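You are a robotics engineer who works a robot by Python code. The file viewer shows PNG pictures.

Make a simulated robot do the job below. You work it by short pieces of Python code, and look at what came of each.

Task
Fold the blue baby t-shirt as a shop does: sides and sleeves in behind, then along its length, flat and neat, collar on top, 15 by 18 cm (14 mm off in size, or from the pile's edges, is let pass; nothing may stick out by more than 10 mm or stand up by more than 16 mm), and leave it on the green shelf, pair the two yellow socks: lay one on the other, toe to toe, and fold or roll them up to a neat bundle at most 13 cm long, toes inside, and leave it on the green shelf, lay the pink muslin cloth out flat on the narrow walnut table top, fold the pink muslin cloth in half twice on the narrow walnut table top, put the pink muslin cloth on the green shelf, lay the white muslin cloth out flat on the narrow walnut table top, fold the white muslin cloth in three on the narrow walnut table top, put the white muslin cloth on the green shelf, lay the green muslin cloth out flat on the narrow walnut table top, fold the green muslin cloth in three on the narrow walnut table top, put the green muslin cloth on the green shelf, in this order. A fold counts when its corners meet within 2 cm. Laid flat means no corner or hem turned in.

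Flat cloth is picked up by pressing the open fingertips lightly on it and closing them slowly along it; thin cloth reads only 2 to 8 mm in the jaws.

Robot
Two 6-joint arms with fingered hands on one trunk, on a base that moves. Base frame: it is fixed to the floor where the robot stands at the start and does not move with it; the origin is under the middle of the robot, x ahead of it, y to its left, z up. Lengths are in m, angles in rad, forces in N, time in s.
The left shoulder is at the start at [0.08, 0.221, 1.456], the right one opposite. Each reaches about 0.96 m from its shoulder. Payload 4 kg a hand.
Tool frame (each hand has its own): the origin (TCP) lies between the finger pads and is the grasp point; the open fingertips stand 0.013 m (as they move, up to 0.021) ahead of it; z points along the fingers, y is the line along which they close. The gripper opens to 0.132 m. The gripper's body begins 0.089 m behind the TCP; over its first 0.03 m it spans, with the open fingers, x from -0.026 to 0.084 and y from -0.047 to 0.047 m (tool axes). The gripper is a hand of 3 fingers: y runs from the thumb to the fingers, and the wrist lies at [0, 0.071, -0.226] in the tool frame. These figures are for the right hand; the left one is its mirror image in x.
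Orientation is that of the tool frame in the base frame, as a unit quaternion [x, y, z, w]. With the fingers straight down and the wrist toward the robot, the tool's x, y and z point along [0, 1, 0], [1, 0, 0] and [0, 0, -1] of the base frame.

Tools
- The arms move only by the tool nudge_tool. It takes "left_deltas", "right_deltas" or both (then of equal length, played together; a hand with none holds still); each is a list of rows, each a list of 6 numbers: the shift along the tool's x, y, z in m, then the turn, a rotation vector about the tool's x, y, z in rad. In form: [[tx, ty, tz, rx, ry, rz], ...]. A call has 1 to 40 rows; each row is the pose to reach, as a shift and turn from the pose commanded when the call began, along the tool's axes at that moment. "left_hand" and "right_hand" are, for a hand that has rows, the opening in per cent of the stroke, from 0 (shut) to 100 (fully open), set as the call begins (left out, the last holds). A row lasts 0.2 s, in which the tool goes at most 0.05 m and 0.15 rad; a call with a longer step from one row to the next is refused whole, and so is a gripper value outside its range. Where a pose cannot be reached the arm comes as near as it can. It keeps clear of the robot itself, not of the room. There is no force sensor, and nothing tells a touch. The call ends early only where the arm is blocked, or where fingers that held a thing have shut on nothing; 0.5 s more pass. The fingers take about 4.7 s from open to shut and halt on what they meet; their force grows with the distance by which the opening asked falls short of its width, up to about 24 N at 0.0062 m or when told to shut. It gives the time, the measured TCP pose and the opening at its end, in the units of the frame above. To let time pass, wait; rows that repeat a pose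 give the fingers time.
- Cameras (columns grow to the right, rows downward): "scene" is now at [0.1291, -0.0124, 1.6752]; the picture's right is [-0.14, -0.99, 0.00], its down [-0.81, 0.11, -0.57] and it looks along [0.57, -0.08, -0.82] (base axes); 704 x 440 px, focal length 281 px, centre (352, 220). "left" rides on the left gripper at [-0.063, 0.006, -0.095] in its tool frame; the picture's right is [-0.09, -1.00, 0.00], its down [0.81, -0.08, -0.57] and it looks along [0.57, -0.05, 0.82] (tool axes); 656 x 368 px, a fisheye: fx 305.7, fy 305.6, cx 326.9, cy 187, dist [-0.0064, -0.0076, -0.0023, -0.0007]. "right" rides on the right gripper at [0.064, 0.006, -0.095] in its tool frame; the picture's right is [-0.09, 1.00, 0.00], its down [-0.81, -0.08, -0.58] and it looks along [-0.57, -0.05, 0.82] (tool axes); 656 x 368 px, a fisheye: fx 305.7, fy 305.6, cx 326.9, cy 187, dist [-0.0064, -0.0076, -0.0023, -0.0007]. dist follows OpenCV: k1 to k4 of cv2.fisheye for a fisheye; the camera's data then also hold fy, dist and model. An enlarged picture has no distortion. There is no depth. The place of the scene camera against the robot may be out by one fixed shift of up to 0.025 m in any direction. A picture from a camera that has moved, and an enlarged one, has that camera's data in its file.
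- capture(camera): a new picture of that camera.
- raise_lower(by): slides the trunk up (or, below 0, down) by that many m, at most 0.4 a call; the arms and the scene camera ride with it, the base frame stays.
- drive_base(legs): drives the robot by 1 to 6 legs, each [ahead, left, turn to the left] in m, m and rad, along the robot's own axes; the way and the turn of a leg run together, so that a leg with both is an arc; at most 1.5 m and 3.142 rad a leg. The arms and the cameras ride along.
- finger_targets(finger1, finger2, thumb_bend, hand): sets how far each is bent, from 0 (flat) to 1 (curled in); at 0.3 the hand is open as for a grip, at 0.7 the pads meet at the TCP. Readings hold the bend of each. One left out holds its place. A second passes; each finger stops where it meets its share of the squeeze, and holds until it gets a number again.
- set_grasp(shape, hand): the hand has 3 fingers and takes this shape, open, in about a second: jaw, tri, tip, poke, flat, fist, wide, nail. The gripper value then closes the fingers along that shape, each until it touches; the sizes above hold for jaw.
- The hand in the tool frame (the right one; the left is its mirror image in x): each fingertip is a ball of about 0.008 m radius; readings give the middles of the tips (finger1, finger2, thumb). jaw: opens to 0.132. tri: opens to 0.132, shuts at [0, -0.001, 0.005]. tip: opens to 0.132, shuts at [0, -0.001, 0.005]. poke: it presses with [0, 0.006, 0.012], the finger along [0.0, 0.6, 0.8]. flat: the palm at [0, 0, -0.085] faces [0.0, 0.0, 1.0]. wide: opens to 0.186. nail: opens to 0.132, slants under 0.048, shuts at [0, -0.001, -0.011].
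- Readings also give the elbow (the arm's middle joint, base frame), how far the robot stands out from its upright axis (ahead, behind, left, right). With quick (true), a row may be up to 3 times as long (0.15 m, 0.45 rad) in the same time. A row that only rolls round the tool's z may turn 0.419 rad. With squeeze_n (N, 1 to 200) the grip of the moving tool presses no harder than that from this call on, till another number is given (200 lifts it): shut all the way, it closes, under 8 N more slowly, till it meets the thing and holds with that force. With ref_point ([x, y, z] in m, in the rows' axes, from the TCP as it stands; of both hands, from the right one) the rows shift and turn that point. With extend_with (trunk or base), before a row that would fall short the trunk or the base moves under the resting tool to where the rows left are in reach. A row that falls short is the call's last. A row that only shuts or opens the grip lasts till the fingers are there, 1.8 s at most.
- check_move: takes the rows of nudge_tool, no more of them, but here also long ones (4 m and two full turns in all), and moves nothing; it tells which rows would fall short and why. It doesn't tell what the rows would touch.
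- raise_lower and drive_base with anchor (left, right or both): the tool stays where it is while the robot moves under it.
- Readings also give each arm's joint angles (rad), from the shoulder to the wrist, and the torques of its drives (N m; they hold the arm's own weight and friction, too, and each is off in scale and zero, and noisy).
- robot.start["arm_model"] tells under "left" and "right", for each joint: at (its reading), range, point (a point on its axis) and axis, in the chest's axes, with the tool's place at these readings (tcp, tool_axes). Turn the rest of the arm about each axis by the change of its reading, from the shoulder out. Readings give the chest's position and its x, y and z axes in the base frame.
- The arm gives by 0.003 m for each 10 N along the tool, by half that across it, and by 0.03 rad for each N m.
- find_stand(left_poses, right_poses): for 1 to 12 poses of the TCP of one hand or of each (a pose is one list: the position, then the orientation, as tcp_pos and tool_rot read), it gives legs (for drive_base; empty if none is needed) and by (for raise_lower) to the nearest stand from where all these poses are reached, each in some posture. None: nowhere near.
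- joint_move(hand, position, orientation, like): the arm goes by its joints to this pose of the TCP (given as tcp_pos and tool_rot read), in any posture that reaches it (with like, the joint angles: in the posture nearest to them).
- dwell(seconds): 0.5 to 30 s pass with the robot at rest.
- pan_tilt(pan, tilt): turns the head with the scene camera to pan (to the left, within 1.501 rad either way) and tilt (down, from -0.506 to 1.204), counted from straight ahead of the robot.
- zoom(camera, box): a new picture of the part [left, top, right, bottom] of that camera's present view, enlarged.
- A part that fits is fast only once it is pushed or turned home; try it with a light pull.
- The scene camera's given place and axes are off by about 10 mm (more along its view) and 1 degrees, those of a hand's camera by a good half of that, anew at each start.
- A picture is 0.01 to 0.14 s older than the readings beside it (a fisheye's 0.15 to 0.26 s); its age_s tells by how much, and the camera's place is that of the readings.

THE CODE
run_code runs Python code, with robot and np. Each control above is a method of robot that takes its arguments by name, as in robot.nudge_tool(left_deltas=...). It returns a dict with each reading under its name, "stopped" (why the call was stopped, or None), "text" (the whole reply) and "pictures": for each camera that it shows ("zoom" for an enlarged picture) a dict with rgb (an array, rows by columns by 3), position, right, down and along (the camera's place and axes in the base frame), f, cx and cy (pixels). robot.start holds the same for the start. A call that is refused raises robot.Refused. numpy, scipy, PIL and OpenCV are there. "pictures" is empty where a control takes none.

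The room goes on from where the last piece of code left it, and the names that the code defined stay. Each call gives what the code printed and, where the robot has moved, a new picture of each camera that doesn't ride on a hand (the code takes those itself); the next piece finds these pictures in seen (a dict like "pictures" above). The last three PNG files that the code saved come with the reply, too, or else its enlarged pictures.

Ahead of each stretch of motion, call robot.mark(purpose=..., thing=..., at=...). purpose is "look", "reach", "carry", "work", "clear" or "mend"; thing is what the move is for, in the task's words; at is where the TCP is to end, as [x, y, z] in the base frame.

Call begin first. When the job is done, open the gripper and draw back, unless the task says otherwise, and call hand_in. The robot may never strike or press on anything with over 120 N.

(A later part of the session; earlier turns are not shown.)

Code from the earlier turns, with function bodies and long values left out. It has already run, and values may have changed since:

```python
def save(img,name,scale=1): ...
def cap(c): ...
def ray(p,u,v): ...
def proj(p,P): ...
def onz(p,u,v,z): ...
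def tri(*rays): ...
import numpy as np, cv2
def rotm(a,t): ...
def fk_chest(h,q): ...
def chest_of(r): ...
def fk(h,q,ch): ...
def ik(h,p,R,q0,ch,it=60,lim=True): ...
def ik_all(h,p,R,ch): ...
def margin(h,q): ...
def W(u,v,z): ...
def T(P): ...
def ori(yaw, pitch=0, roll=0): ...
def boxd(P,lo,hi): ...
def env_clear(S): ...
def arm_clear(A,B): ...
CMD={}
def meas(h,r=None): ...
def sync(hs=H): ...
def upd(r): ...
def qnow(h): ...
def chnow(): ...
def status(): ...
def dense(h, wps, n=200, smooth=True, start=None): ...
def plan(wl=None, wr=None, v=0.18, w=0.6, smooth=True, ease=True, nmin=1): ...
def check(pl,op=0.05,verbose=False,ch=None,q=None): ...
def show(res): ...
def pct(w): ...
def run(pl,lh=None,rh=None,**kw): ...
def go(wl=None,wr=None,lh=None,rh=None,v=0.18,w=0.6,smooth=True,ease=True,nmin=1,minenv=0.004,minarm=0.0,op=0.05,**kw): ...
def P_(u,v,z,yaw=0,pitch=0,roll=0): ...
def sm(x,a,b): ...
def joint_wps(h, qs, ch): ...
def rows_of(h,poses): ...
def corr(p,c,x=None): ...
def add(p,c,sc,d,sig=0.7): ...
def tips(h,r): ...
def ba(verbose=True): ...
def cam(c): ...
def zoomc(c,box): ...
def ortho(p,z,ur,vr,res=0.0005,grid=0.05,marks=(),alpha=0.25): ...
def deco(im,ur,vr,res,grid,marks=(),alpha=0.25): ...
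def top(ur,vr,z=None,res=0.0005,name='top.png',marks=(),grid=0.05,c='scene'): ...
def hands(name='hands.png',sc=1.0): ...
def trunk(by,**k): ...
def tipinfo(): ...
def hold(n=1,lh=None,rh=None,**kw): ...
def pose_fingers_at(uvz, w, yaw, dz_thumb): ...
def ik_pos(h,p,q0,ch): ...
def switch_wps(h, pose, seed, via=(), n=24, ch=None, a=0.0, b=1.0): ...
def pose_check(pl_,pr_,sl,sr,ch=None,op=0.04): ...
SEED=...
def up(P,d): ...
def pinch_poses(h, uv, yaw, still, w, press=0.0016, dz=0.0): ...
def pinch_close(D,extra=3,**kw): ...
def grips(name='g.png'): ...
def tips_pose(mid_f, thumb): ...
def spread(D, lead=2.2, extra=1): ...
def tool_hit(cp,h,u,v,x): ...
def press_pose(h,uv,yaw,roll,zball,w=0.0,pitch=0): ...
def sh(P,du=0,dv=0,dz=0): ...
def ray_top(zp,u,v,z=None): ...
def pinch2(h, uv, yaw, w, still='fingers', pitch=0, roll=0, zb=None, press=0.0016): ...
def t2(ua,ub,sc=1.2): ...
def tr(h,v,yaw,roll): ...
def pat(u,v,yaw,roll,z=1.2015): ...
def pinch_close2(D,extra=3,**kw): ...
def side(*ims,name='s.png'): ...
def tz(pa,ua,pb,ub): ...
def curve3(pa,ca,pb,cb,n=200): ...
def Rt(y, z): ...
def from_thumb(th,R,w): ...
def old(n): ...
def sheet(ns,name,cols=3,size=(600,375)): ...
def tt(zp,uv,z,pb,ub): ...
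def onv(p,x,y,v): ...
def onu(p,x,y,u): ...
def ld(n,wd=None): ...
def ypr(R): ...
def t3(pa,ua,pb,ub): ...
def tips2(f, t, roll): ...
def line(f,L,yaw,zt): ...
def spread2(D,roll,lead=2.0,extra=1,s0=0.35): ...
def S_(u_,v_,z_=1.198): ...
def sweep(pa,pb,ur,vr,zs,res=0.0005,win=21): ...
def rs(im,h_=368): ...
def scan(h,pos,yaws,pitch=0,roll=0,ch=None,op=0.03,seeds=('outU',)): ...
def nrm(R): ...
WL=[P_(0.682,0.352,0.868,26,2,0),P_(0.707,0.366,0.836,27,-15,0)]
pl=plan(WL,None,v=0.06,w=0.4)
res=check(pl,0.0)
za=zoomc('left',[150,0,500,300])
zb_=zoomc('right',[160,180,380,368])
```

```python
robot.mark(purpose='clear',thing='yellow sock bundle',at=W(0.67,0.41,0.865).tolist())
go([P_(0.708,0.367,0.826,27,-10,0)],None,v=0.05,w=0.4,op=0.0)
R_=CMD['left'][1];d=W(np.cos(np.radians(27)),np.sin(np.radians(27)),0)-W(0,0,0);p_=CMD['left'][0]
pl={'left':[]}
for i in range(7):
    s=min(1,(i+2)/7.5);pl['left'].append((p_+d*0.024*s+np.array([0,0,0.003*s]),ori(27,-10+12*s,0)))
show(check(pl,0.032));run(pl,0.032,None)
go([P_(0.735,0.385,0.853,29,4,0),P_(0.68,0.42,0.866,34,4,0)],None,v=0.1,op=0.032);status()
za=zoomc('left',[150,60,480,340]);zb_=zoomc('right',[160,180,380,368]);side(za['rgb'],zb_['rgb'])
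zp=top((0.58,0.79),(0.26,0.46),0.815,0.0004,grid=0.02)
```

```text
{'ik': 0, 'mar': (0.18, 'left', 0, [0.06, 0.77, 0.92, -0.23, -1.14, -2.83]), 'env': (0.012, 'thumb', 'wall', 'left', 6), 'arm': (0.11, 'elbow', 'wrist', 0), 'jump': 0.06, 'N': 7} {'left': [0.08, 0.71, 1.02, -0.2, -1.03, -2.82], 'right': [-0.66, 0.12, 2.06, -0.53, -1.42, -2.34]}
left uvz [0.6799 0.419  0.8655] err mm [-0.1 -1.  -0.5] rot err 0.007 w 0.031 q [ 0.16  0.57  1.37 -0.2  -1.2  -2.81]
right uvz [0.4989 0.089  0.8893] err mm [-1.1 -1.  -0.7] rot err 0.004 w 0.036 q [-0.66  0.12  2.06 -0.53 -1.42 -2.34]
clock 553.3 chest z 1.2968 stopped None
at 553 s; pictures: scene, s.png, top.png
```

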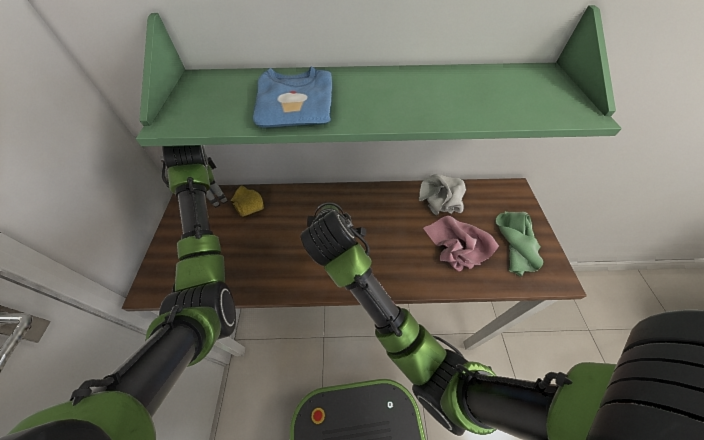

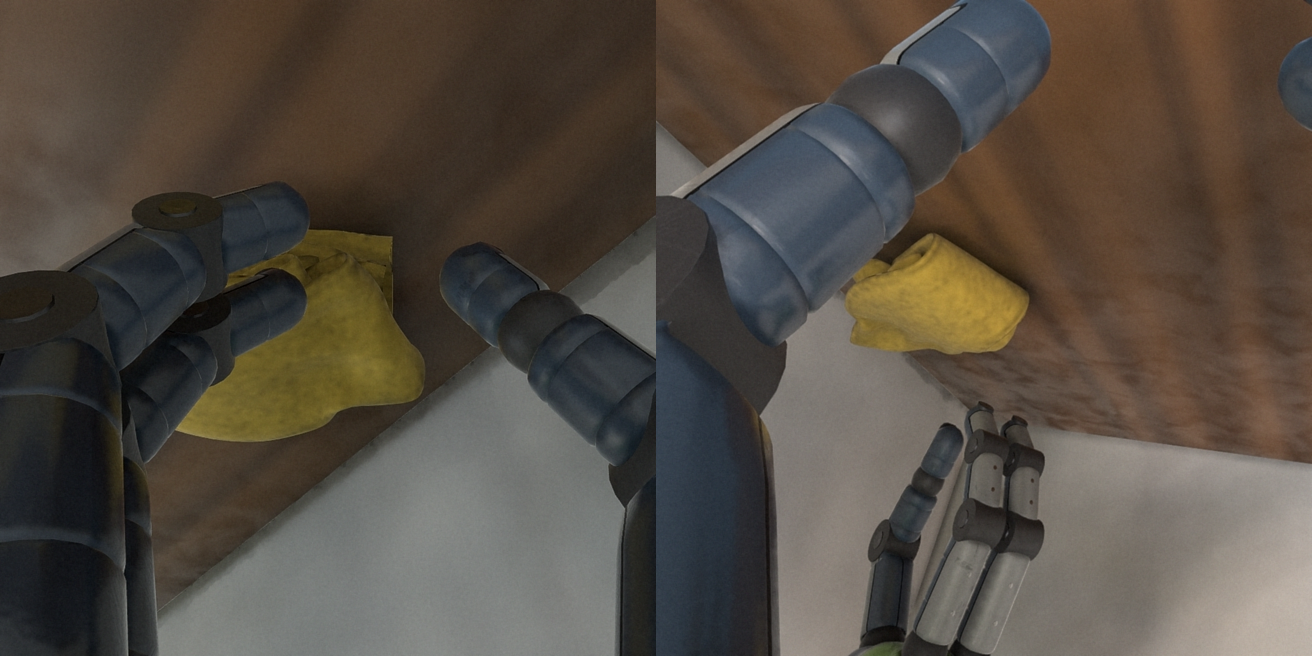

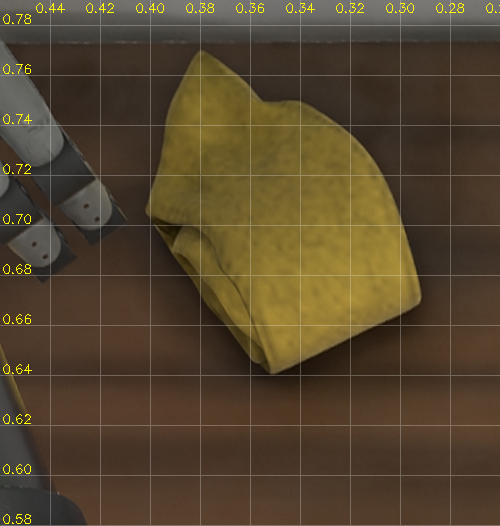

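```python
print('corner',t3(zp,proj(zp,W(0.769,0.379,0.815)),za,(420,385)),t3(zb_,(198,345),za,(418,392)))
print('left corner',t3(zp,proj(zp,W(0.705,0.401,0.815)),za,(350,252)))
print('cuff',np.round(T(onz(za,392,237,0.806)),3),np.round(T(onz(za,393,315,0.806)),3))
print('hinge R',t3(zp,proj(zp,W(0.669,0.292,0.815)),zb_,(272,236)),'hinge L',t3(zp,proj(zp,W(0.641,0.352,0.815)),zb_,(373,298)))
zs=zoomc('scene',[222,178,274,222]);save(zs['rgb'],'zs.png')
```

```text
corner (array([0.7514, 0.3707, 0.8292]), 3.5) (array([0.7462, 0.3719, 0.8358]), 2.6)
left corner (array([0.6946, 0.3979, 0.8212]), 4.4)
cuff [0.705 0.407 0.806] [0.729 0.38  0.806]
hinge R (array([0.6742, 0.2938, 0.8098]), 1.1) hinge L (array([0.6441, 0.3543, 0.8099]), 0.5)
at 553 s; pictures: zs.png
```

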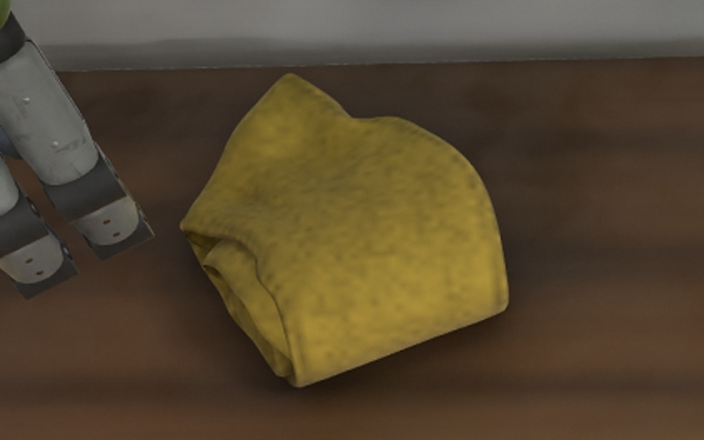

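```python
robot.mark(purpose='reach',thing='yellow sock bundle',at=W(0.68,0.334,0.82).tolist())
A,B=pinch2('left',(0.687,0.338),26,0.04,'thumb',pitch=5.5,roll=2.5,zb=0.8170)
WL=[P_(0.66,0.345,0.864,28,5,2),up(A,0.02),A]
pl=plan(WL,None,v=0.11);res=check(pl,0.04);show(res)
go(WL,None,0.04,None,v=0.11,op=0.04);status();tipinfo()
za=zoomc('left',[150,20,500,300]);zb_=zoomc('right',[160,180,380,368]);side(za['rgb'],zb_['rgb'])
```

```text
{'ik': 0, 'mar': (0.2, 'left', 0, [0.15, 0.57, 1.36, -0.21, -1.2, -2.8]), 'env': (0.016, 'fing', 'table', 'left', 7), 'arm': (0.118, 'fore', 'fing', 6), 'jump': 0.06, 'N': 8} {'left': [-0.0, 0.42, 1.46, -0.28, -1.12, -2.77], 'right': [-0.66, 0.12, 2.06, -0.53, -1.42, -2.34]}
left uvz [0.6607 0.3244 0.8215] err mm [-0.  -0.7  3.6] rot err 0.012 w 0.0402 q [-0.01  0.41  1.48 -0.28 -1.12 -2.77]
right uvz [0.4984 0.0886 0.8894] err mm [-1.6 -1.4 -0.6] rot err 0.006 w 0.036 q [-0.66  0.12  2.06 -0.53 -1.42 -2.34]
clock 555.5 chest z 1.297 stopped None
left tips uvz [[0.6311, 0.3235, 0.8135], [0.6415, 0.3018, 0.8119], [0.6867, 0.3375, 0.8219]] bend [0.58, 0.58, 0.57] tq [-0.65, 12.05, -0.18, 5.44, 0.39, 0.02, 0.09]
right tips uvz [[0.4743, 0.0796, 0.8782], [0.4764, 0.1041, 0.882], [0.5257, 0.0865, 0.8901]] bend [0.6, 0.6, 0.59] tq [-0.72, 12.88, -0.16, 7.58, -0.31, 0.61, -0.09]
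at 556 s; pictures: scene, s.png
```

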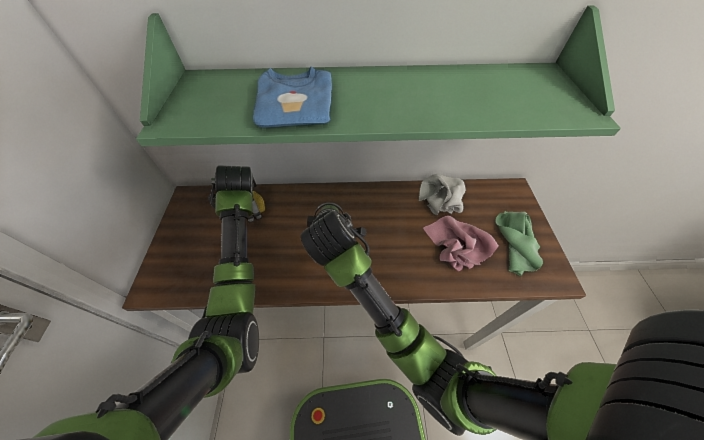

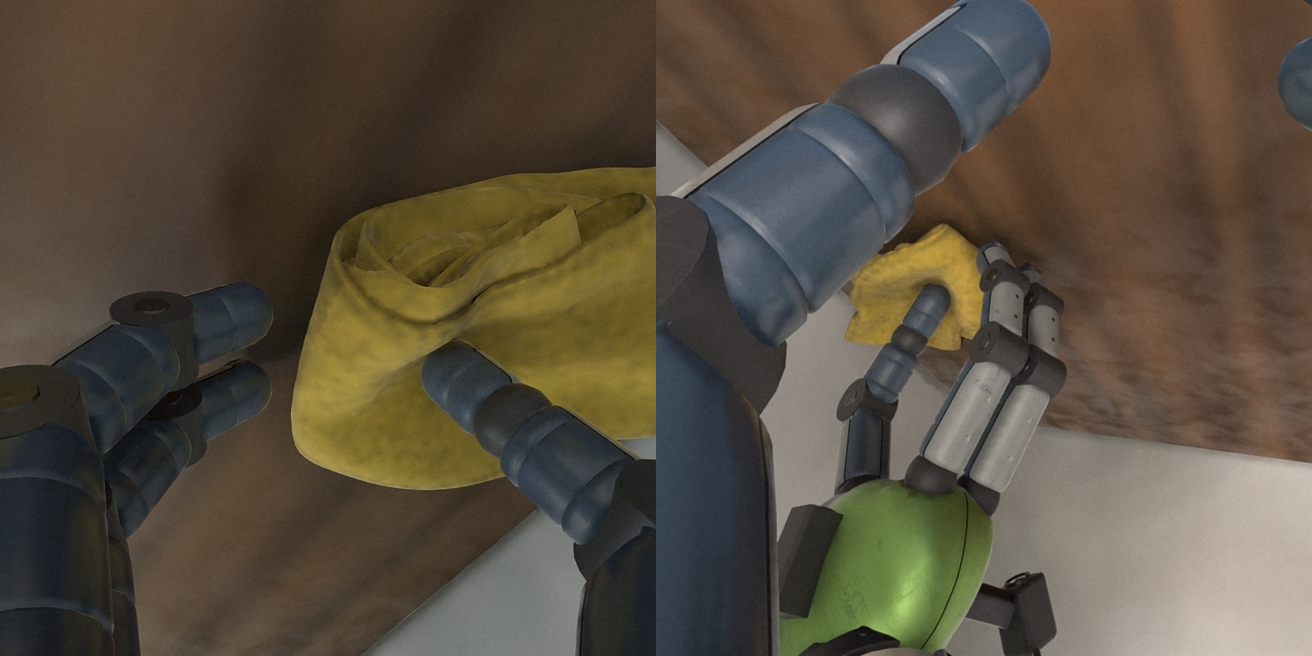

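```python
pinch_close({'left':(A,up(B,0.0015))});status()
robot.mark(purpose='carry',thing='yellow sock bundle',at=W(0.63,0.30,1.205).tolist())
go([P_(0.67,0.332,0.85,26,14,2),P_(0.62,0.32,0.89,26,22,0)],None,v=0.09,op=0.0);status()
za=zoomc('left',[150,0,520,320]);zb_=zoomc('right',[160,180,400,368]);side(za['rgb'],zb_['rgb'])
```

```text
left uvz [0.6803 0.3336 0.8241] err mm [-0.5 -1.4  2.3] rot err 0.007 w 0.0029 q [ 0.01  0.47  1.4  -0.27 -1.1  -2.78]
right uvz [0.4988 0.0885 0.8896] err mm [-1.2 -1.5 -0.4] rot err 0.006 w 0.036 q [-0.66  0.12  2.06 -0.53 -1.42 -2.34]
clock 558.1 chest z 1.2968 stopped None
left uvz [0.6191 0.3198 0.8898] err mm [-0.9 -0.2 -0.2] rot err 0.007 w 0.0027 q [ 0.03  0.19  1.91 -0.19 -1.07 -2.76]
right uvz [0.4991 0.0888 0.8893] err mm [-0.9 -1.2 -0.7] rot err 0.004 w 0.036 q [-0.66  0.12  2.06 -0.53 -1.42 -2.34]
clock 560.3 chest z 1.2968 stopped None
at 561 s; pictures: scene, s.png
```

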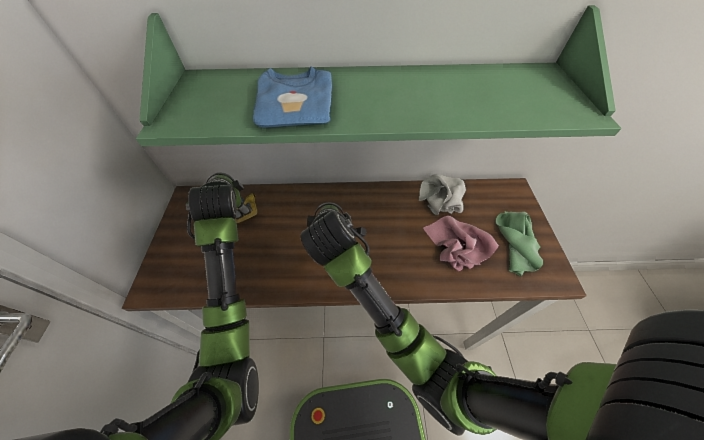

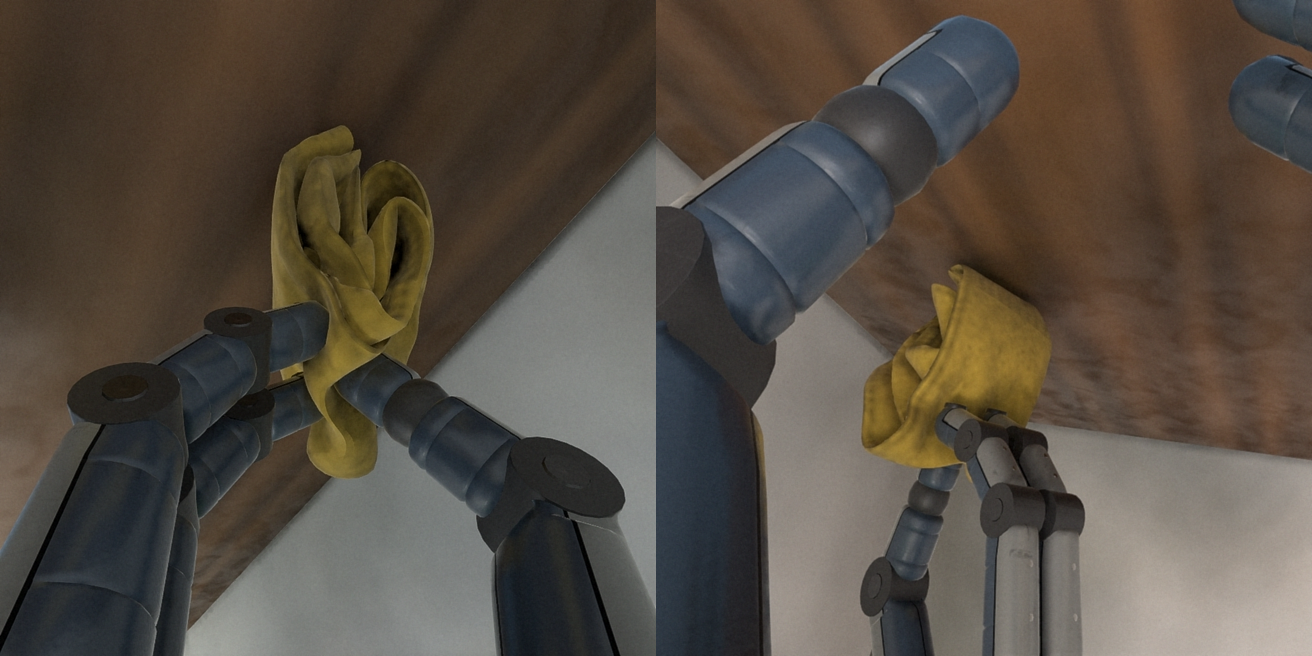

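```python
WL=[P_(0.55,0.31,0.94,27,26,0),P_(0.48,0.30,0.995,29,22,-3)];WR=[P_(0.47,0.03,0.90,-6,12,8),P_(0.44,-0.03,0.91,-8,10,6)]
pl=plan(WL,WR,v=0.12);res=check(pl,0.036);show(res)
chH=(chnow()[0]+np.array([0,0,0.285]),chnow()[1])
scan('left',(0.685,0.315,1.278),(22,28),22,0,chH,0.0);scan('left',(0.61,0.29,1.213),(14,20,26),52,0,chH,0.03);scan('left',(0.61,0.29,1.213),(14,20,26),52,8,chH,0.03)
if res['env'][0]>0.008 and res['mar'][0]>0.03:
    go(WL,WR,v=0.12,op=0.036);trunk(0.285);status()
    za=zoomc('left',[150,0,520,320]);save(za['rgb'],'a.png')
```

```text
{'ik': 0, 'mar': (0.1, 'left', 9, [0.06, 0.06, 2.47, -0.13, -1.5, -2.79]), 'env': (0.068, 'wrist', 'shelf', 'left', 0), 'arm': (0.129, 'fore', 'flange', 0), 'jump': 0.08, 'N': 10} {'left': [0.06, 0.06, 2.47, -0.13, -1.5, -2.79], 'right': [-0.52, -0.09, 2.39, -0.47, -1.55, -2.51]}
  left (0.685, 0.315, 1.278) yaw 22 p 22 r 0 outU [ 0.01  0.48  1.81 -0.14 -1.23 -2.86] mar 0.15 (0.031, 'cam', 'brL')
  left (0.685, 0.315, 1.278) yaw 28 p 22 r 0 outU [-0.    0.49  1.8  -0.22 -1.26 -2.74] mar 0.26 (0.03, 'cam', 'brL')
  left (0.61, 0.29, 1.213) yaw 14 p 52 r 0 outU [ 0.02 -0.08  2.04 -0.07 -0.36 -2.89] mar 0.11 (-0.006, 'fing', 'shelf')
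  left (0.61, 0.29, 1.213) yaw 20 p 52 r 0 outU [ 0.   -0.08  2.04 -0.29 -0.4  -2.6 ] mar 0.4 (-0.006, 'fing', 'shelf')
  left (0.61, 0.29, 1.213) yaw 26 p 52 r 0 outU [-0.02 -0.07  2.04 -0.46 -0.45 -2.37] mar 0.53 (-0.006, 'fing', 'shelf')
  left (0.61, 0.29, 1.213) yaw 14 p 52 r 8 outU [-0.07 -0.08  2.03 -0.6  -0.4  -2.48] mar 0.53 (-0.006, 'fing', 'shelf')
  left (0.61, 0.29, 1.213) yaw 20 p 52 r 8 outU [-0.09 -0.08  2.02 -0.76 -0.46 -2.26] mar 0.54 (-0.006, 'fing', 'shelf')
  left (0.61, 0.29, 1.213) yaw 26 p 52 r 8 outU [-0.11 -0.07  2.02 -0.86 -0.54 -2.09] mar 0.54 (-0.007, 'fing', 'shelf')
left uvz [0.4797 0.2997 1.2793] err mm [0. 0. 0.] rot err 0.0 w 0.0027 q [ 0.06  0.05  2.48 -0.12 -1.5  -2.8 ]
right uvz [ 0.4388 -0.0309  1.1931] err mm [0. 0. 0.] rot err 0.0 w 0.036 q [-0.52 -0.11  2.4  -0.48 -1.54 -2.5 ]
clock 569.2 chest z 1.5822 stopped None
at 569 s; pictures: scene, a.png
```

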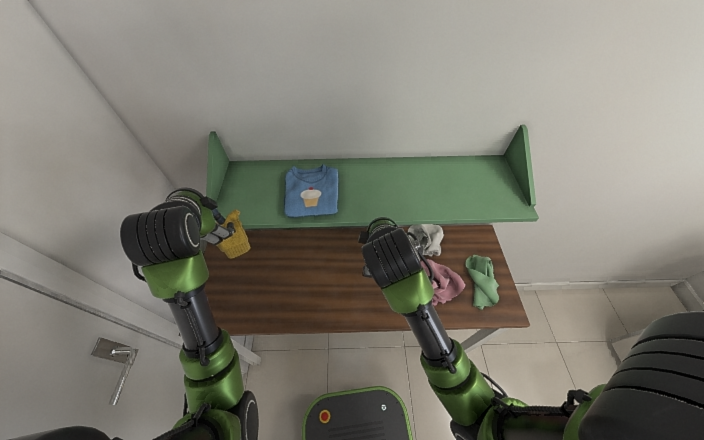

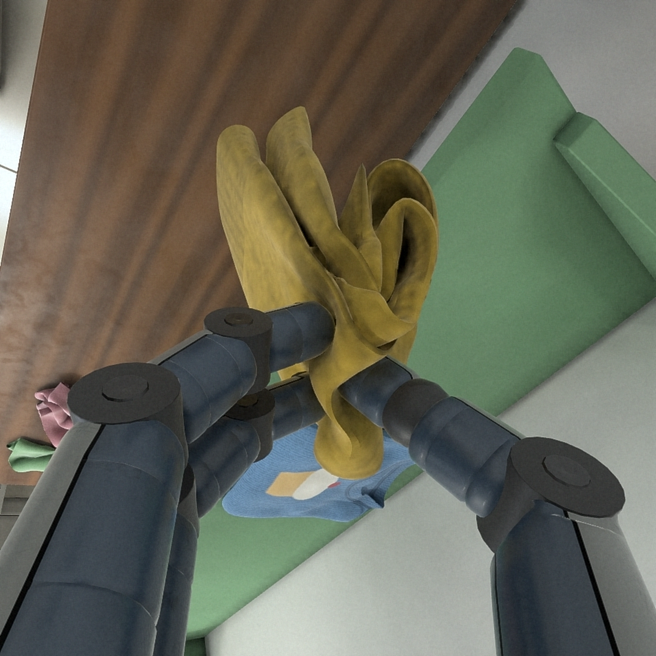

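```python
WL=[P_(0.56,0.305,1.30,26,22,-2),P_(0.69,0.315,1.295,24,20,0),P_(0.712,0.318,1.272,24,20,0)]
pl=plan(WL,None,v=0.12);res=check(pl,0.0);show(res)
go(WL,None,v=0.12,op=0.0)
WL=[P_(0.665,0.303,1.250,21,32,1),P_(0.612,0.288,1.219,17,47,2)]
pl=plan(WL,None,v=0.06,w=0.4);res=check(pl,0.0);show(res)
go(WL,None,v=0.06,w=0.4,op=0.0);status()
za=zoomc('left',[150,0,520,320]);zb_=zoomc('right',[100,200,400,368]);side(za['rgb'],zb_['rgb'])
```

```text
{'ik': 0, 'mar': (0.11, 'left', 0, [0.06, 0.07, 2.45, -0.12, -1.5, -2.8]), 'env': (0.026, 'cam', 'brL', 'left', 12), 'arm': (0.201, 'upper', 'wrist', 11), 'jump': 0.08, 'N': 13} {'left': [0.01, 0.55, 1.67, -0.18, -1.21, -2.81], 'right': [-0.52, -0.11, 2.4, -0.48, -1.54, -2.5]}
{'ik': 0, 'mar': (0.19, 'left', 0, [0.01, 0.54, 1.69, -0.18, -1.21, -2.81]), 'env': (0.01, 'cam', 'brL', 'left', 4), 'arm': (0.202, 'upper', 'wrist', 0), 'jump': 0.09, 'N': 12} {'left': [-0.02, -0.04, 2.06, -0.25, -0.54, -2.73], 'right': [-0.53, -0.11, 2.41, -0.48, -1.54, -2.5]}
left uvz [0.6117 0.2878 1.2199] err mm [-0.3 -0.2  0.9] rot err 0.005 w 0.0027 q [-0.02 -0.04  2.07 -0.25 -0.54 -2.72]
right uvz [ 0.4385 -0.0309  1.1939] err mm [-0.3 -0.   0.8] rot err 0.0 w 0.036 q [-0.52 -0.11  2.4  -0.48 -1.54 -2.5 ]
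clock 578.6 chest z 1.5822 stopped None
at 579 s; pictures: scene, s.png
```

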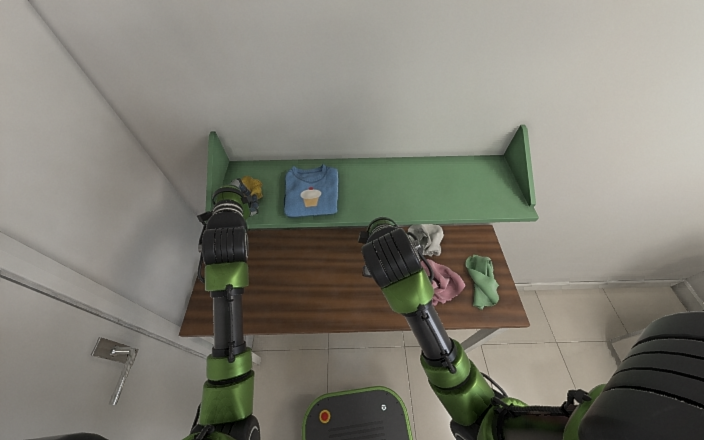

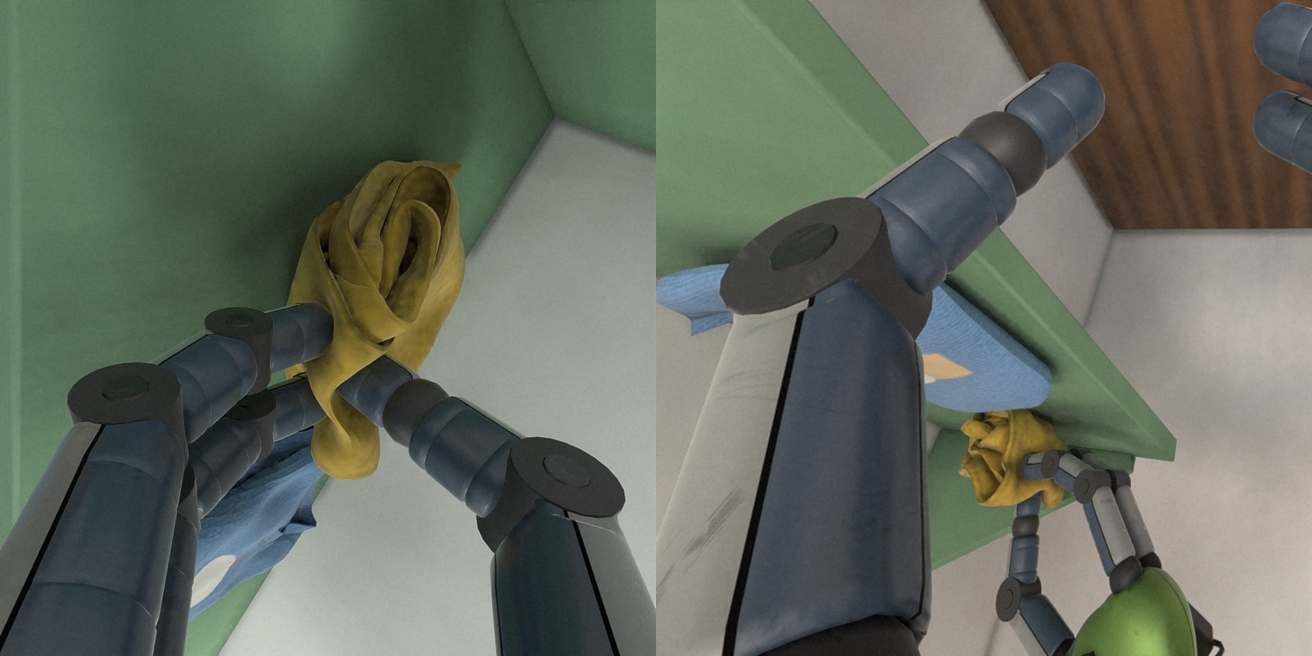

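```python
robot.mark(purpose='clear',thing='yellow sock bundle',at=W(0.54,0.27,1.26).tolist())
pl={'left':[]}
for i in range(7):
    s=(i+1)/7;pl['left'].append(P_(0.612-0.016*s*s,0.288-0.005*s*s,1.219+0.006*s,17,47-4*s,2))
for s in (0.2,0.5,0.8,0.95,1.0):pl['left'].append(P_(0.596-0.05*s,0.283-0.012*s,1.225+0.03*s*s,17+2*s,43-10*s,2-2*s))
res=check(pl,0.035);show(res)
assert res['env'][0]>-0.002 and res['mar'][0]>0.03
run(pl,0.035,None);status()
za=zoomc('left',[200,60,520,320]);zs=zoomc('scene',[222,165,282,215]);side(za['rgb'],zs['rgb'])
```

```text
{'ik': 0, 'mar': (0.18, 'left', 11, [-0.05, -0.01, 2.31, -0.17, -1.06, -2.82]), 'env': (0.003, 'fing', 'shelf', 'left', 0), 'arm': (0.19, 'wrist', 'wrist', 11), 'jump': 0.13, 'N': 12} {'left': [-0.05, -0.01, 2.31, -0.17, -1.06, -2.82], 'right': [-0.52, -0.11, 2.4, -0.48, -1.54, -2.5]}
left uvz [0.5454 0.2718 1.2556] err mm [-0.6  0.8  0.6] rot err 0.007 w 0.036 q [-0.05 -0.02  2.33 -0.18 -1.06 -2.81]
right uvz [ 0.4387 -0.031   1.1938] err mm [-0.1 -0.1  0.7] rot err 0.0 w 0.036 q [-0.52 -0.11  2.4  -0.48 -1.54 -2.5 ]
clock 581.5 chest z 1.5822 stopped None
at 581 s; pictures: scene, s.png
```

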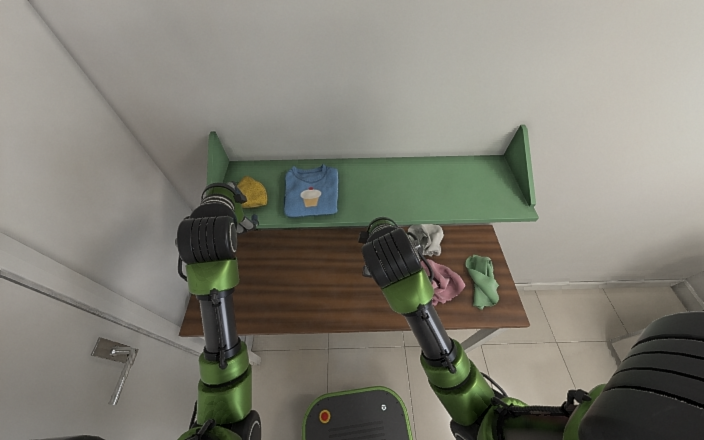

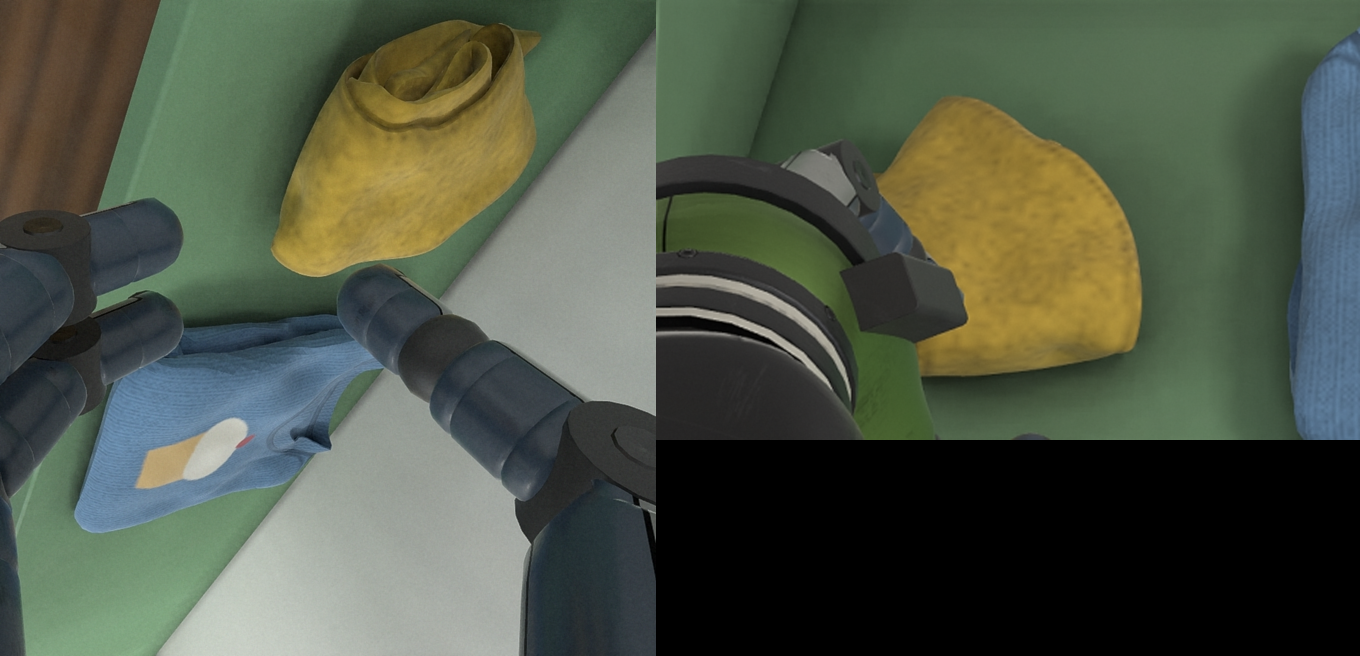

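```python
robot.mark(purpose='reach',thing='pink muslin cloth',at=W(0.55,-0.2,0.83).tolist())
WL=[P_(0.47,0.22,1.245,18,18,-3),P_(0.45,0.14,1.19,12,10,-5)]
pl=plan(WL,None);res=check(pl,0.036);show(res)
go(WL,None,op=0.036);trunk(-0.225);status()
zp=top((0.58,0.79),(0.22,0.40),1.195,0.0004,grid=0.02,name='socks.png')
zp=top((0.38,0.80),(-0.58,-0.15),0.81,0.0005,grid=0.02)
save(zp['rgb'],'zs.png',1.6)
```

```text
{'ik': 0, 'mar': (0.12, 'left', 3, [-0.18, -0.02, 2.45, -0.21, -1.46, -2.8]), 'env': (0.066, 'thumb', 'shelf', 'left', 7), 'arm': (0.085, 'wrist', 'wrist', 7), 'jump': 0.14, 'N': 8} {'left': [-0.39, -0.06, 2.34, -0.28, -1.46, -2.7], 'right': [-0.52, -0.11, 2.4, -0.48, -1.54, -2.5]}
left uvz [0.45   0.1403 0.9671] err mm [0. 0. 0.] rot err 0.0 w 0.036 q [-0.39 -0.06  2.35 -0.28 -1.47 -2.7 ]
right uvz [ 0.439  -0.0312  0.9699] err mm [0. 0. 0.] rot err 0.0 w 0.036 q [-0.52 -0.1   2.4  -0.48 -1.54 -2.51]
clock 586.7 chest z 1.3575 stopped None
at 587 s; pictures: scene, socks.png, top.png, zs.png
```

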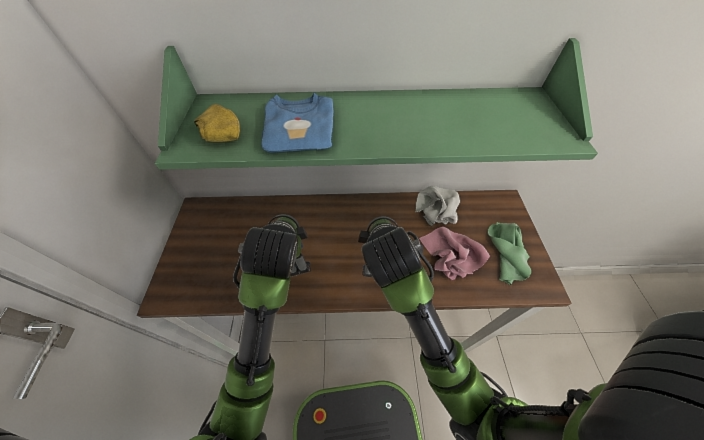

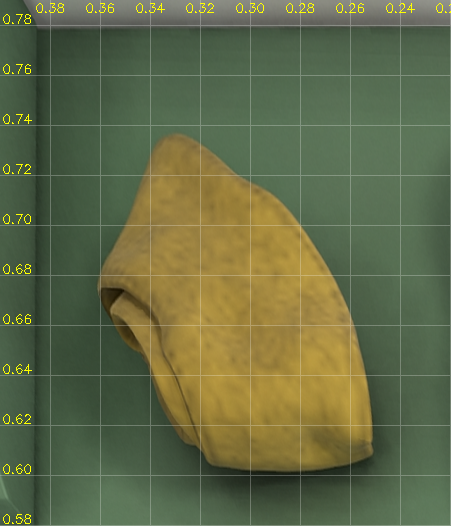

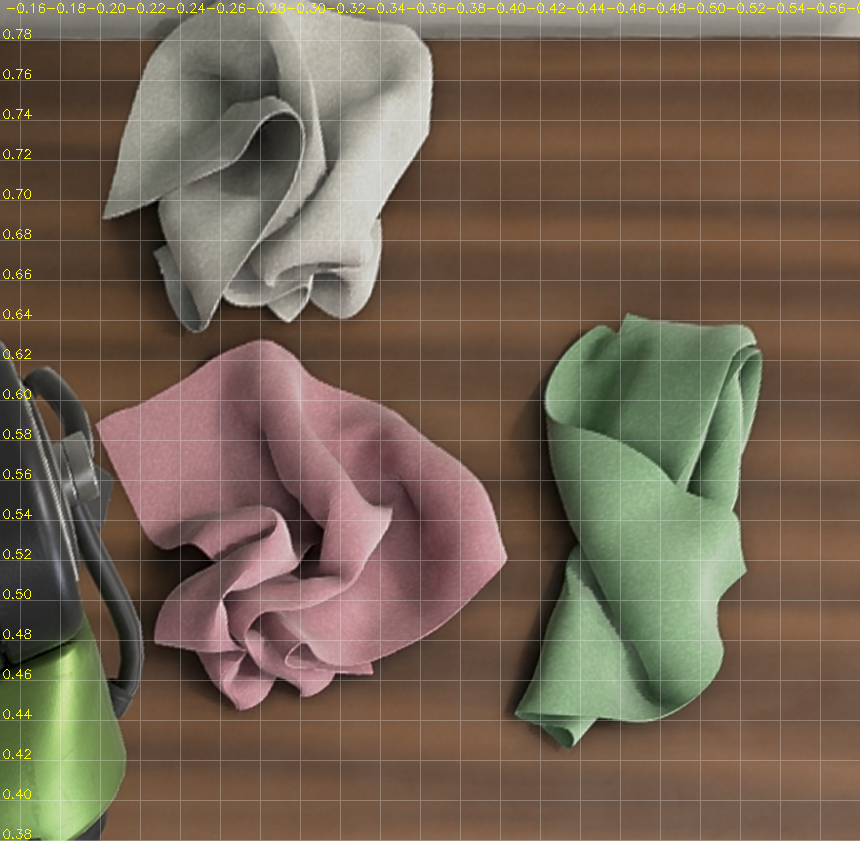

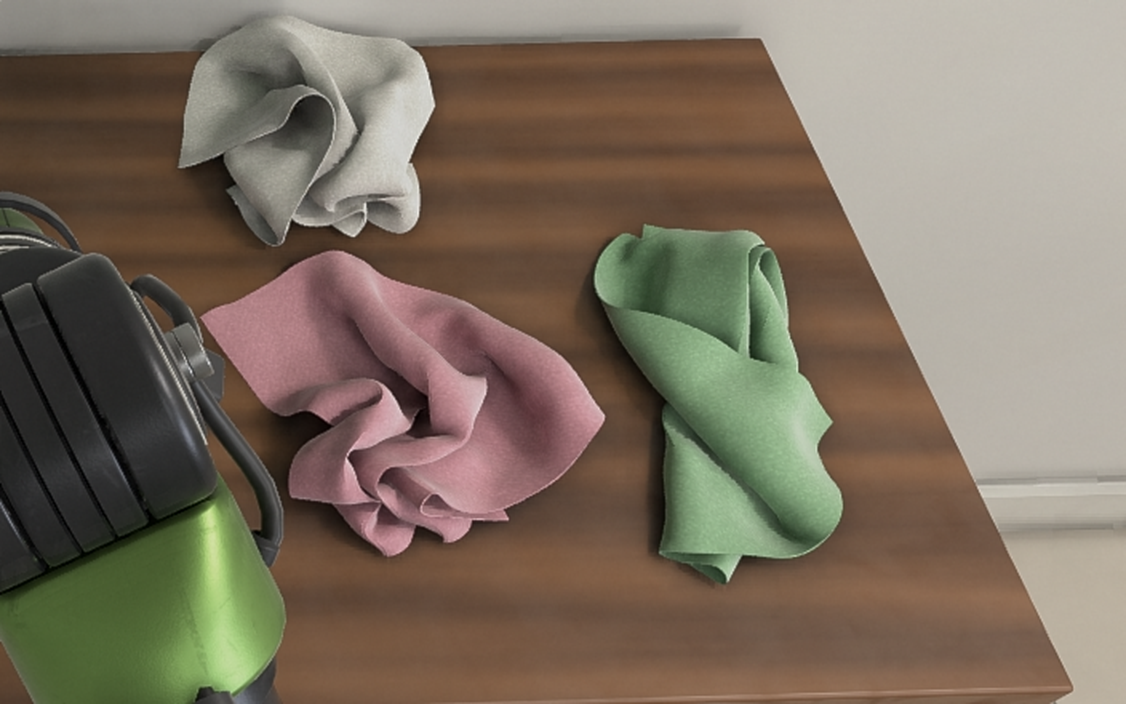

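```python
ch=chnow()
scan('left',(0.582,-0.222,0.815),(0,10,20,27),0,-3,ch)
scan('left',(0.582,-0.222,0.815),(10,20,27),1,-7,ch)
scan('right',(0.527,-0.385,0.815),(-50,-69,-90),0,0,ch)
for uu,zz in ((0.33,0.85),(0.34,0.87),(0.36,0.9),(0.42,0.95),(0.45,1.05)):
    for pt,ro in ((0,0),(-10,0),(0,12)):
        print(uu,zz,pt,ro,end=' ');pose_check(P_(uu,0.14,zz,12,pt,-ro),P_(uu,-0.14,zz,-12,pt,ro),SEED['outU'],SEED['outU'],op=0)
```

```text
left (0.582, -0.222, 0.815) yaw 0 p 0 r -3 outU [-0.87  0.83  0.58 -0.55 -0.92 -2.13] mar 0.55 (0.016, 'fing', 'table')
  left (0.582, -0.222, 0.815) yaw 10 p 0 r -3 outU [-0.89  0.91  0.43 -0.64 -0.97 -1.9 ] mar 0.4 (0.017, 'fing', 'table')
  left (0.582, -0.222, 0.815) yaw 20 p 0 r -3 outU no 0.046
  left (0.582, -0.222, 0.815) yaw 27 p 0 r -3 outU no 0.016
  left (0.582, -0.222, 0.815) yaw 10 p 1 r -7 outU [-0.87  0.8   0.63 -0.58 -0.98 -1.94] mar 0.6 (0.016, 'fing', 'table')
  left (0.582, -0.222, 0.815) yaw 20 p 1 r -7 outU [-0.88  0.87  0.49 -0.65 -1.04 -1.74] mar 0.46 (0.016, 'fing', 'table')
  left (0.582, -0.222, 0.815) yaw 27 p 1 r -7 outU [-0.89  0.98  0.29 -0.69 -1.04 -1.56] mar 0.25 (0.017, 'fing', 'table')
  right (0.527, -0.385, 0.815) yaw -50 p 0 r 0 outU [ 0.42  0.05  1.79 -0.37 -1.25 -2.56] mar 0.44 (0.017, 'fing', 'table')
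  right (0.527, -0.385, 0.815) yaw -69 p 0 r 0 outU [ 0.37  0.1   1.74 -0.56 -1.4  -2.23] mar 0.6 (0.017, 'fing', 'table')
  right (0.527, -0.385, 0.815) yaw -90 p 0 r 0 outU [ 0.35  0.16  1.66 -0.68 -1.61 -1.91] mar 0.39 (0.017, 'fing', 'table')
0.33 0.85 0 0 [-0.57 -0.38  2.3  -0.42 -1.35 -2.5 ] 0.0 [-0.39 -0.54  2.39 -0.45 -1.32 -2.44] 0.0 (0.058, 'thumb', 'table') (0.058, 'thumb', 'table') (0.144, 'wrist', 'wrist')
0.33 0.85 -10 0 [-0.5  -0.27  2.24 -0.31 -1.54 -2.61] 0.0 [-0.3  -0.42  2.35 -0.32 -1.51 -2.59] 0.0 (0.054, 'thumb', 'table') (0.054, 'thumb', 'table') (0.144, 'wrist', 'wrist')
0.33 0.85 0 12 [-0.37 -0.43  2.32 -0.14 -1.23 -2.6 ] 0.0 [-0.13 -0.59  2.41 -0.13 -1.16 -2.61] 0.0 (0.057, 'thumb', 'table') (0.057, 'thumb', 'table') (0.232, 'fing', 'fing')
0.34 0.87 0 0 [-0.55 -0.34  2.32 -0.4  -1.41 -2.55] 0.0 [-0.36 -0.49  2.43 -0.43 -1.38 -2.5 ] 0.0 (0.076, 'thumb', 'table') (0.076, 'thumb', 'table') (0.144, 'wrist', 'wrist')
0.34 0.87 -10 0 [-0.49 -0.22  2.26 -0.31 -1.6  -2.65] 0.0 [-0.28 -0.37  2.38 -0.31 -1.57 -2.62] 0.0 (0.073, 'thumb', 'table') (0.073, 'thumb', 'table') (0.143, 'wrist', 'wrist')
0.34 0.87 0 12 [-0.36 -0.39  2.35 -0.13 -1.3  -2.62] 0.0 [-0.12 -0.55  2.45 -0.12 -1.23 -2.63] 0.0 (0.075, 'thumb', 'table') (0.075, 'thumb', 'table') (0.232, 'fing', 'fing')
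0.36 0.9 0 0 [-0.52 -0.25  2.35 -0.38 -1.51 -2.62] 0.0 [-0.32 -0.4   2.46 -0.39 -1.48 -2.59] 0.0 (0.105, 'fing', 'table') (0.105, 'fing', 'table') (0.144, 'wrist', 'wrist')
0.36 0.9 -10 0 [-0.46 -0.13  2.28 -0.3  -1.69 -2.7 ] 0.0 [-0.25 -0.28  2.4  -0.3  -1.68 -2.69] 0.0 (0.102, 'thumb', 'table') (0.102, 'thumb', 'table') (0.143, 'wrist', 'wrist')
0.36 0.9 0 12 [-0.34 -0.3   2.38 -0.12 -1.42 -2.65] 0.0 [-0.09 -0.45  2.49 -0.1  -1.36 -2.67] 0.0 (0.105, 'thumb', 'table') (0.105, 'thumb', 'table') (0.232, 'fing', 'fing')
0.42 0.95 0 0 [-0.44 -0.02  2.3  -0.34 -1.65 -2.74] 0.0 [-0.22 -0.16  2.44 -0.34 -1.65 -2.74] 0.0 (0.117, 'flange', 'shelf') (0.117, 'flange', 'shelf') (0.143, 'wrist', 'wrist')
0.42 0.95 -10 0 [-0.4   0.09  2.2  -0.28 -1.82 -2.79] 0.0 [-0.18 -0.04  2.35 -0.28 -1.84 -2.8 ] 0.0 (0.087, 'flange', 'shelf') (0.087, 'flange', 'shelf') (0.143, 'wrist', 'wrist')
0.42 0.95 0 12 [-0.29 -0.06  2.33 -0.09 -1.6  -2.71] 0.0 [-0.04 -0.19  2.46 -0.07 -1.59 -2.73] 0.0 (0.117, 'flange', 'shelf') (0.117, 'flange', 'shelf') (0.232, 'fing', 'fing')
0.45 1.05 0 0 [-0.41  0.25  2.33 -0.34 -1.94 -2.86] 0.0 [-0.19  0.15  2.49 -0.35 -1.99 -2.88] 0.0 (0.053, 'palm', 'shelf') (0.053, 'palm', 'shelf') (0.143, 'wrist', 'wrist')
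0.45 1.05 -10 0 [-0.38  0.35  2.22 -0.3  -2.01 -2.89] 0.0289 [-0.16  0.26  2.38 -0.31 -2.01 -2.92] 0.0553 (0.025, 'palm', 'shelf') (0.016, 'palm', 'shelf') (0.142, 'wrist', 'wrist')
0.45 1.05 0 12 [-0.28  0.23  2.37 -0.08 -1.92 -2.75] 0.0 [-0.03  0.13  2.52 -0.06 -1.97 -2.76] 0.0 (0.053, 'palm', 'shelf') (0.053, 'palm', 'shelf') (0.232, 'fing', 'fing')
at 587 s; pictures: none, as the robot has not moved
```

```python
robot.mark(purpose='reach',thing='two corners of the pink muslin cloth',at=W(0.555,-0.30,0.815).tolist())
WL=[P_(0.49,-0.03,0.93,8,8,-5),P_(0.577,-0.215,0.858,8,2,-4)];WR=[P_(0.48,-0.24,0.94,-35,6,3),P_(0.527,-0.392,0.865,-72,0,0)]
pl=plan(WL,WR);res=check(pl,0.026);show(res)
go(WL,WR,0.024,0.026,op=0.026);status()
a,b=hands(sc=1.2)
save(np.hstack([ortho(a,0.805,(0.50,0.66),(-0.30,-0.16),0.0003,0.02),ortho(b,0.805,(0.45,0.61),(-0.45,-0.31),0.0003,0.02)]),'o.png')
```

```text
{'ik': 0, 'mar': (0.14, 'right', 2, [-0.29, -0.14, 2.42, -0.41, -1.55, -2.55]), 'env': (0.036, 'wrist', 'shelf', 'right', 12), 'arm': (0.013, 'wrist', 'fore', 13), 'jump': 0.21, 'N': 14} {'left': [-0.89, 0.74, 0.87, -0.57, -1.14, -2.08], 'right': [0.38, 0.14, 1.84, -0.57, -1.54, -2.27]}
left uvz [ 0.5766 -0.2152  0.8553] err mm [-0.4 -0.2 -2.7] rot err 0.002 w 0.0246 q [-0.89  0.72  0.89 -0.57 -1.15 -2.08]
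right uvz [ 0.5258 -0.3921  0.8638] err mm [-1.2 -0.1 -1.2] rot err 0.004 w 0.0254 q [ 0.39  0.12  1.86 -0.56 -1.54 -2.27]
clock 591.0 chest z 1.3576 stopped None
at 591 s; pictures: scene, hands.png, o.png
```

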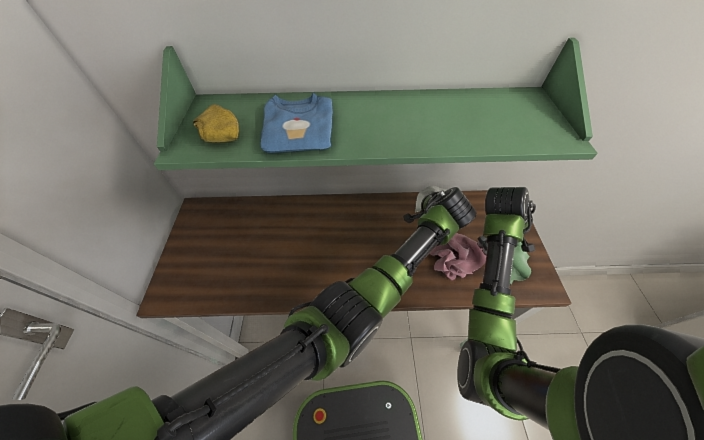

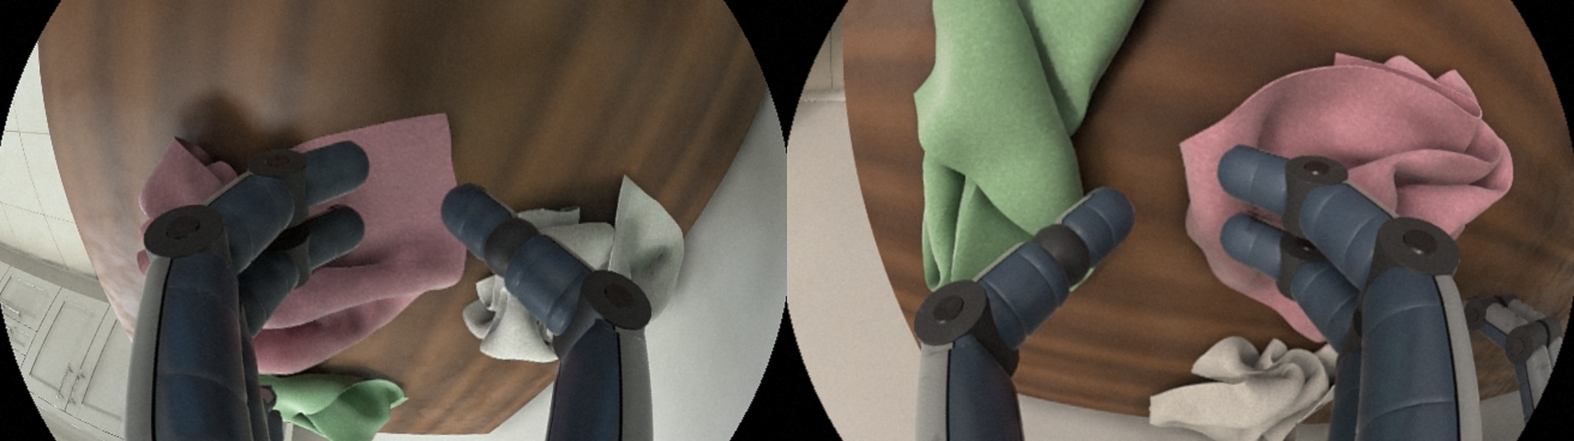

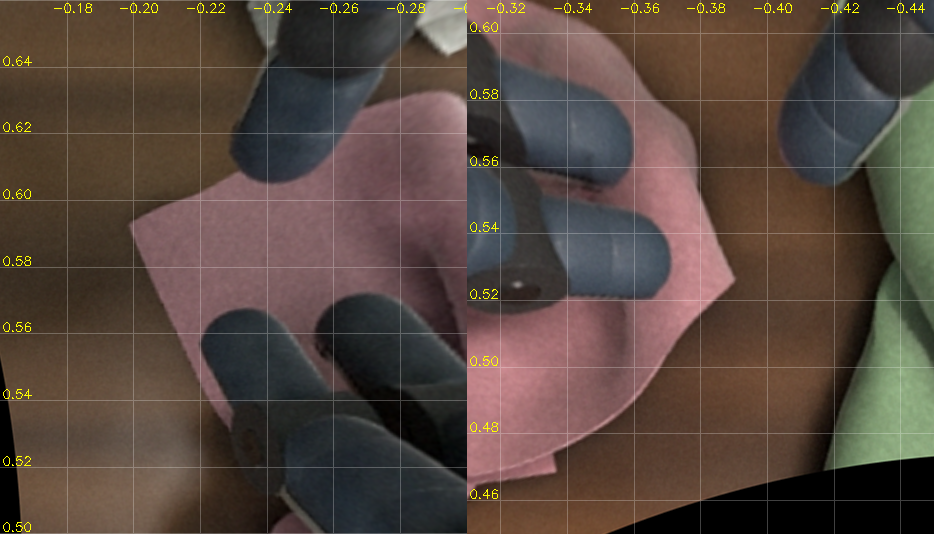

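```python
zP=zp
print('C2',t3(zP,proj(zP,W(0.522,-0.403,0.81)),b,((1180-787)/1.2,145/1.2)))
print('C1',t3(zP,proj(zP,W(0.588,-0.198,0.81)),a,(447/1.2,113/1.2)))
print('C3',t3(zP,proj(zP,W(0.464,-0.336,0.81)),b,((1335-787)/1.2,53/1.2)))
print('C4',t3(zP,proj(zP,W(0.479,-0.227,0.81)),a,(175/1.2,136/1.2)))
print('white c',t3(zP,proj(zP,W(0.691,-0.201,0.81)),a,(624/1.2,175/1.2)))
zb_=zoomc('right',[290,30,490,260]);save(zb_['rgb'],'b.png')
```

```text
C2 (array([ 0.5147, -0.3928,  0.8287]), 2.1)
C1 (array([ 0.5951, -0.2011,  0.7979]), 0.3)
C3 (array([ 0.4675, -0.3379,  0.805 ]), 1.3)
C4 (array([ 0.4778, -0.2261,  0.8126]), 0.0)
white c (array([ 0.692 , -0.2012,  0.8087]), 0.1)
at 591 s; pictures: b.png
```

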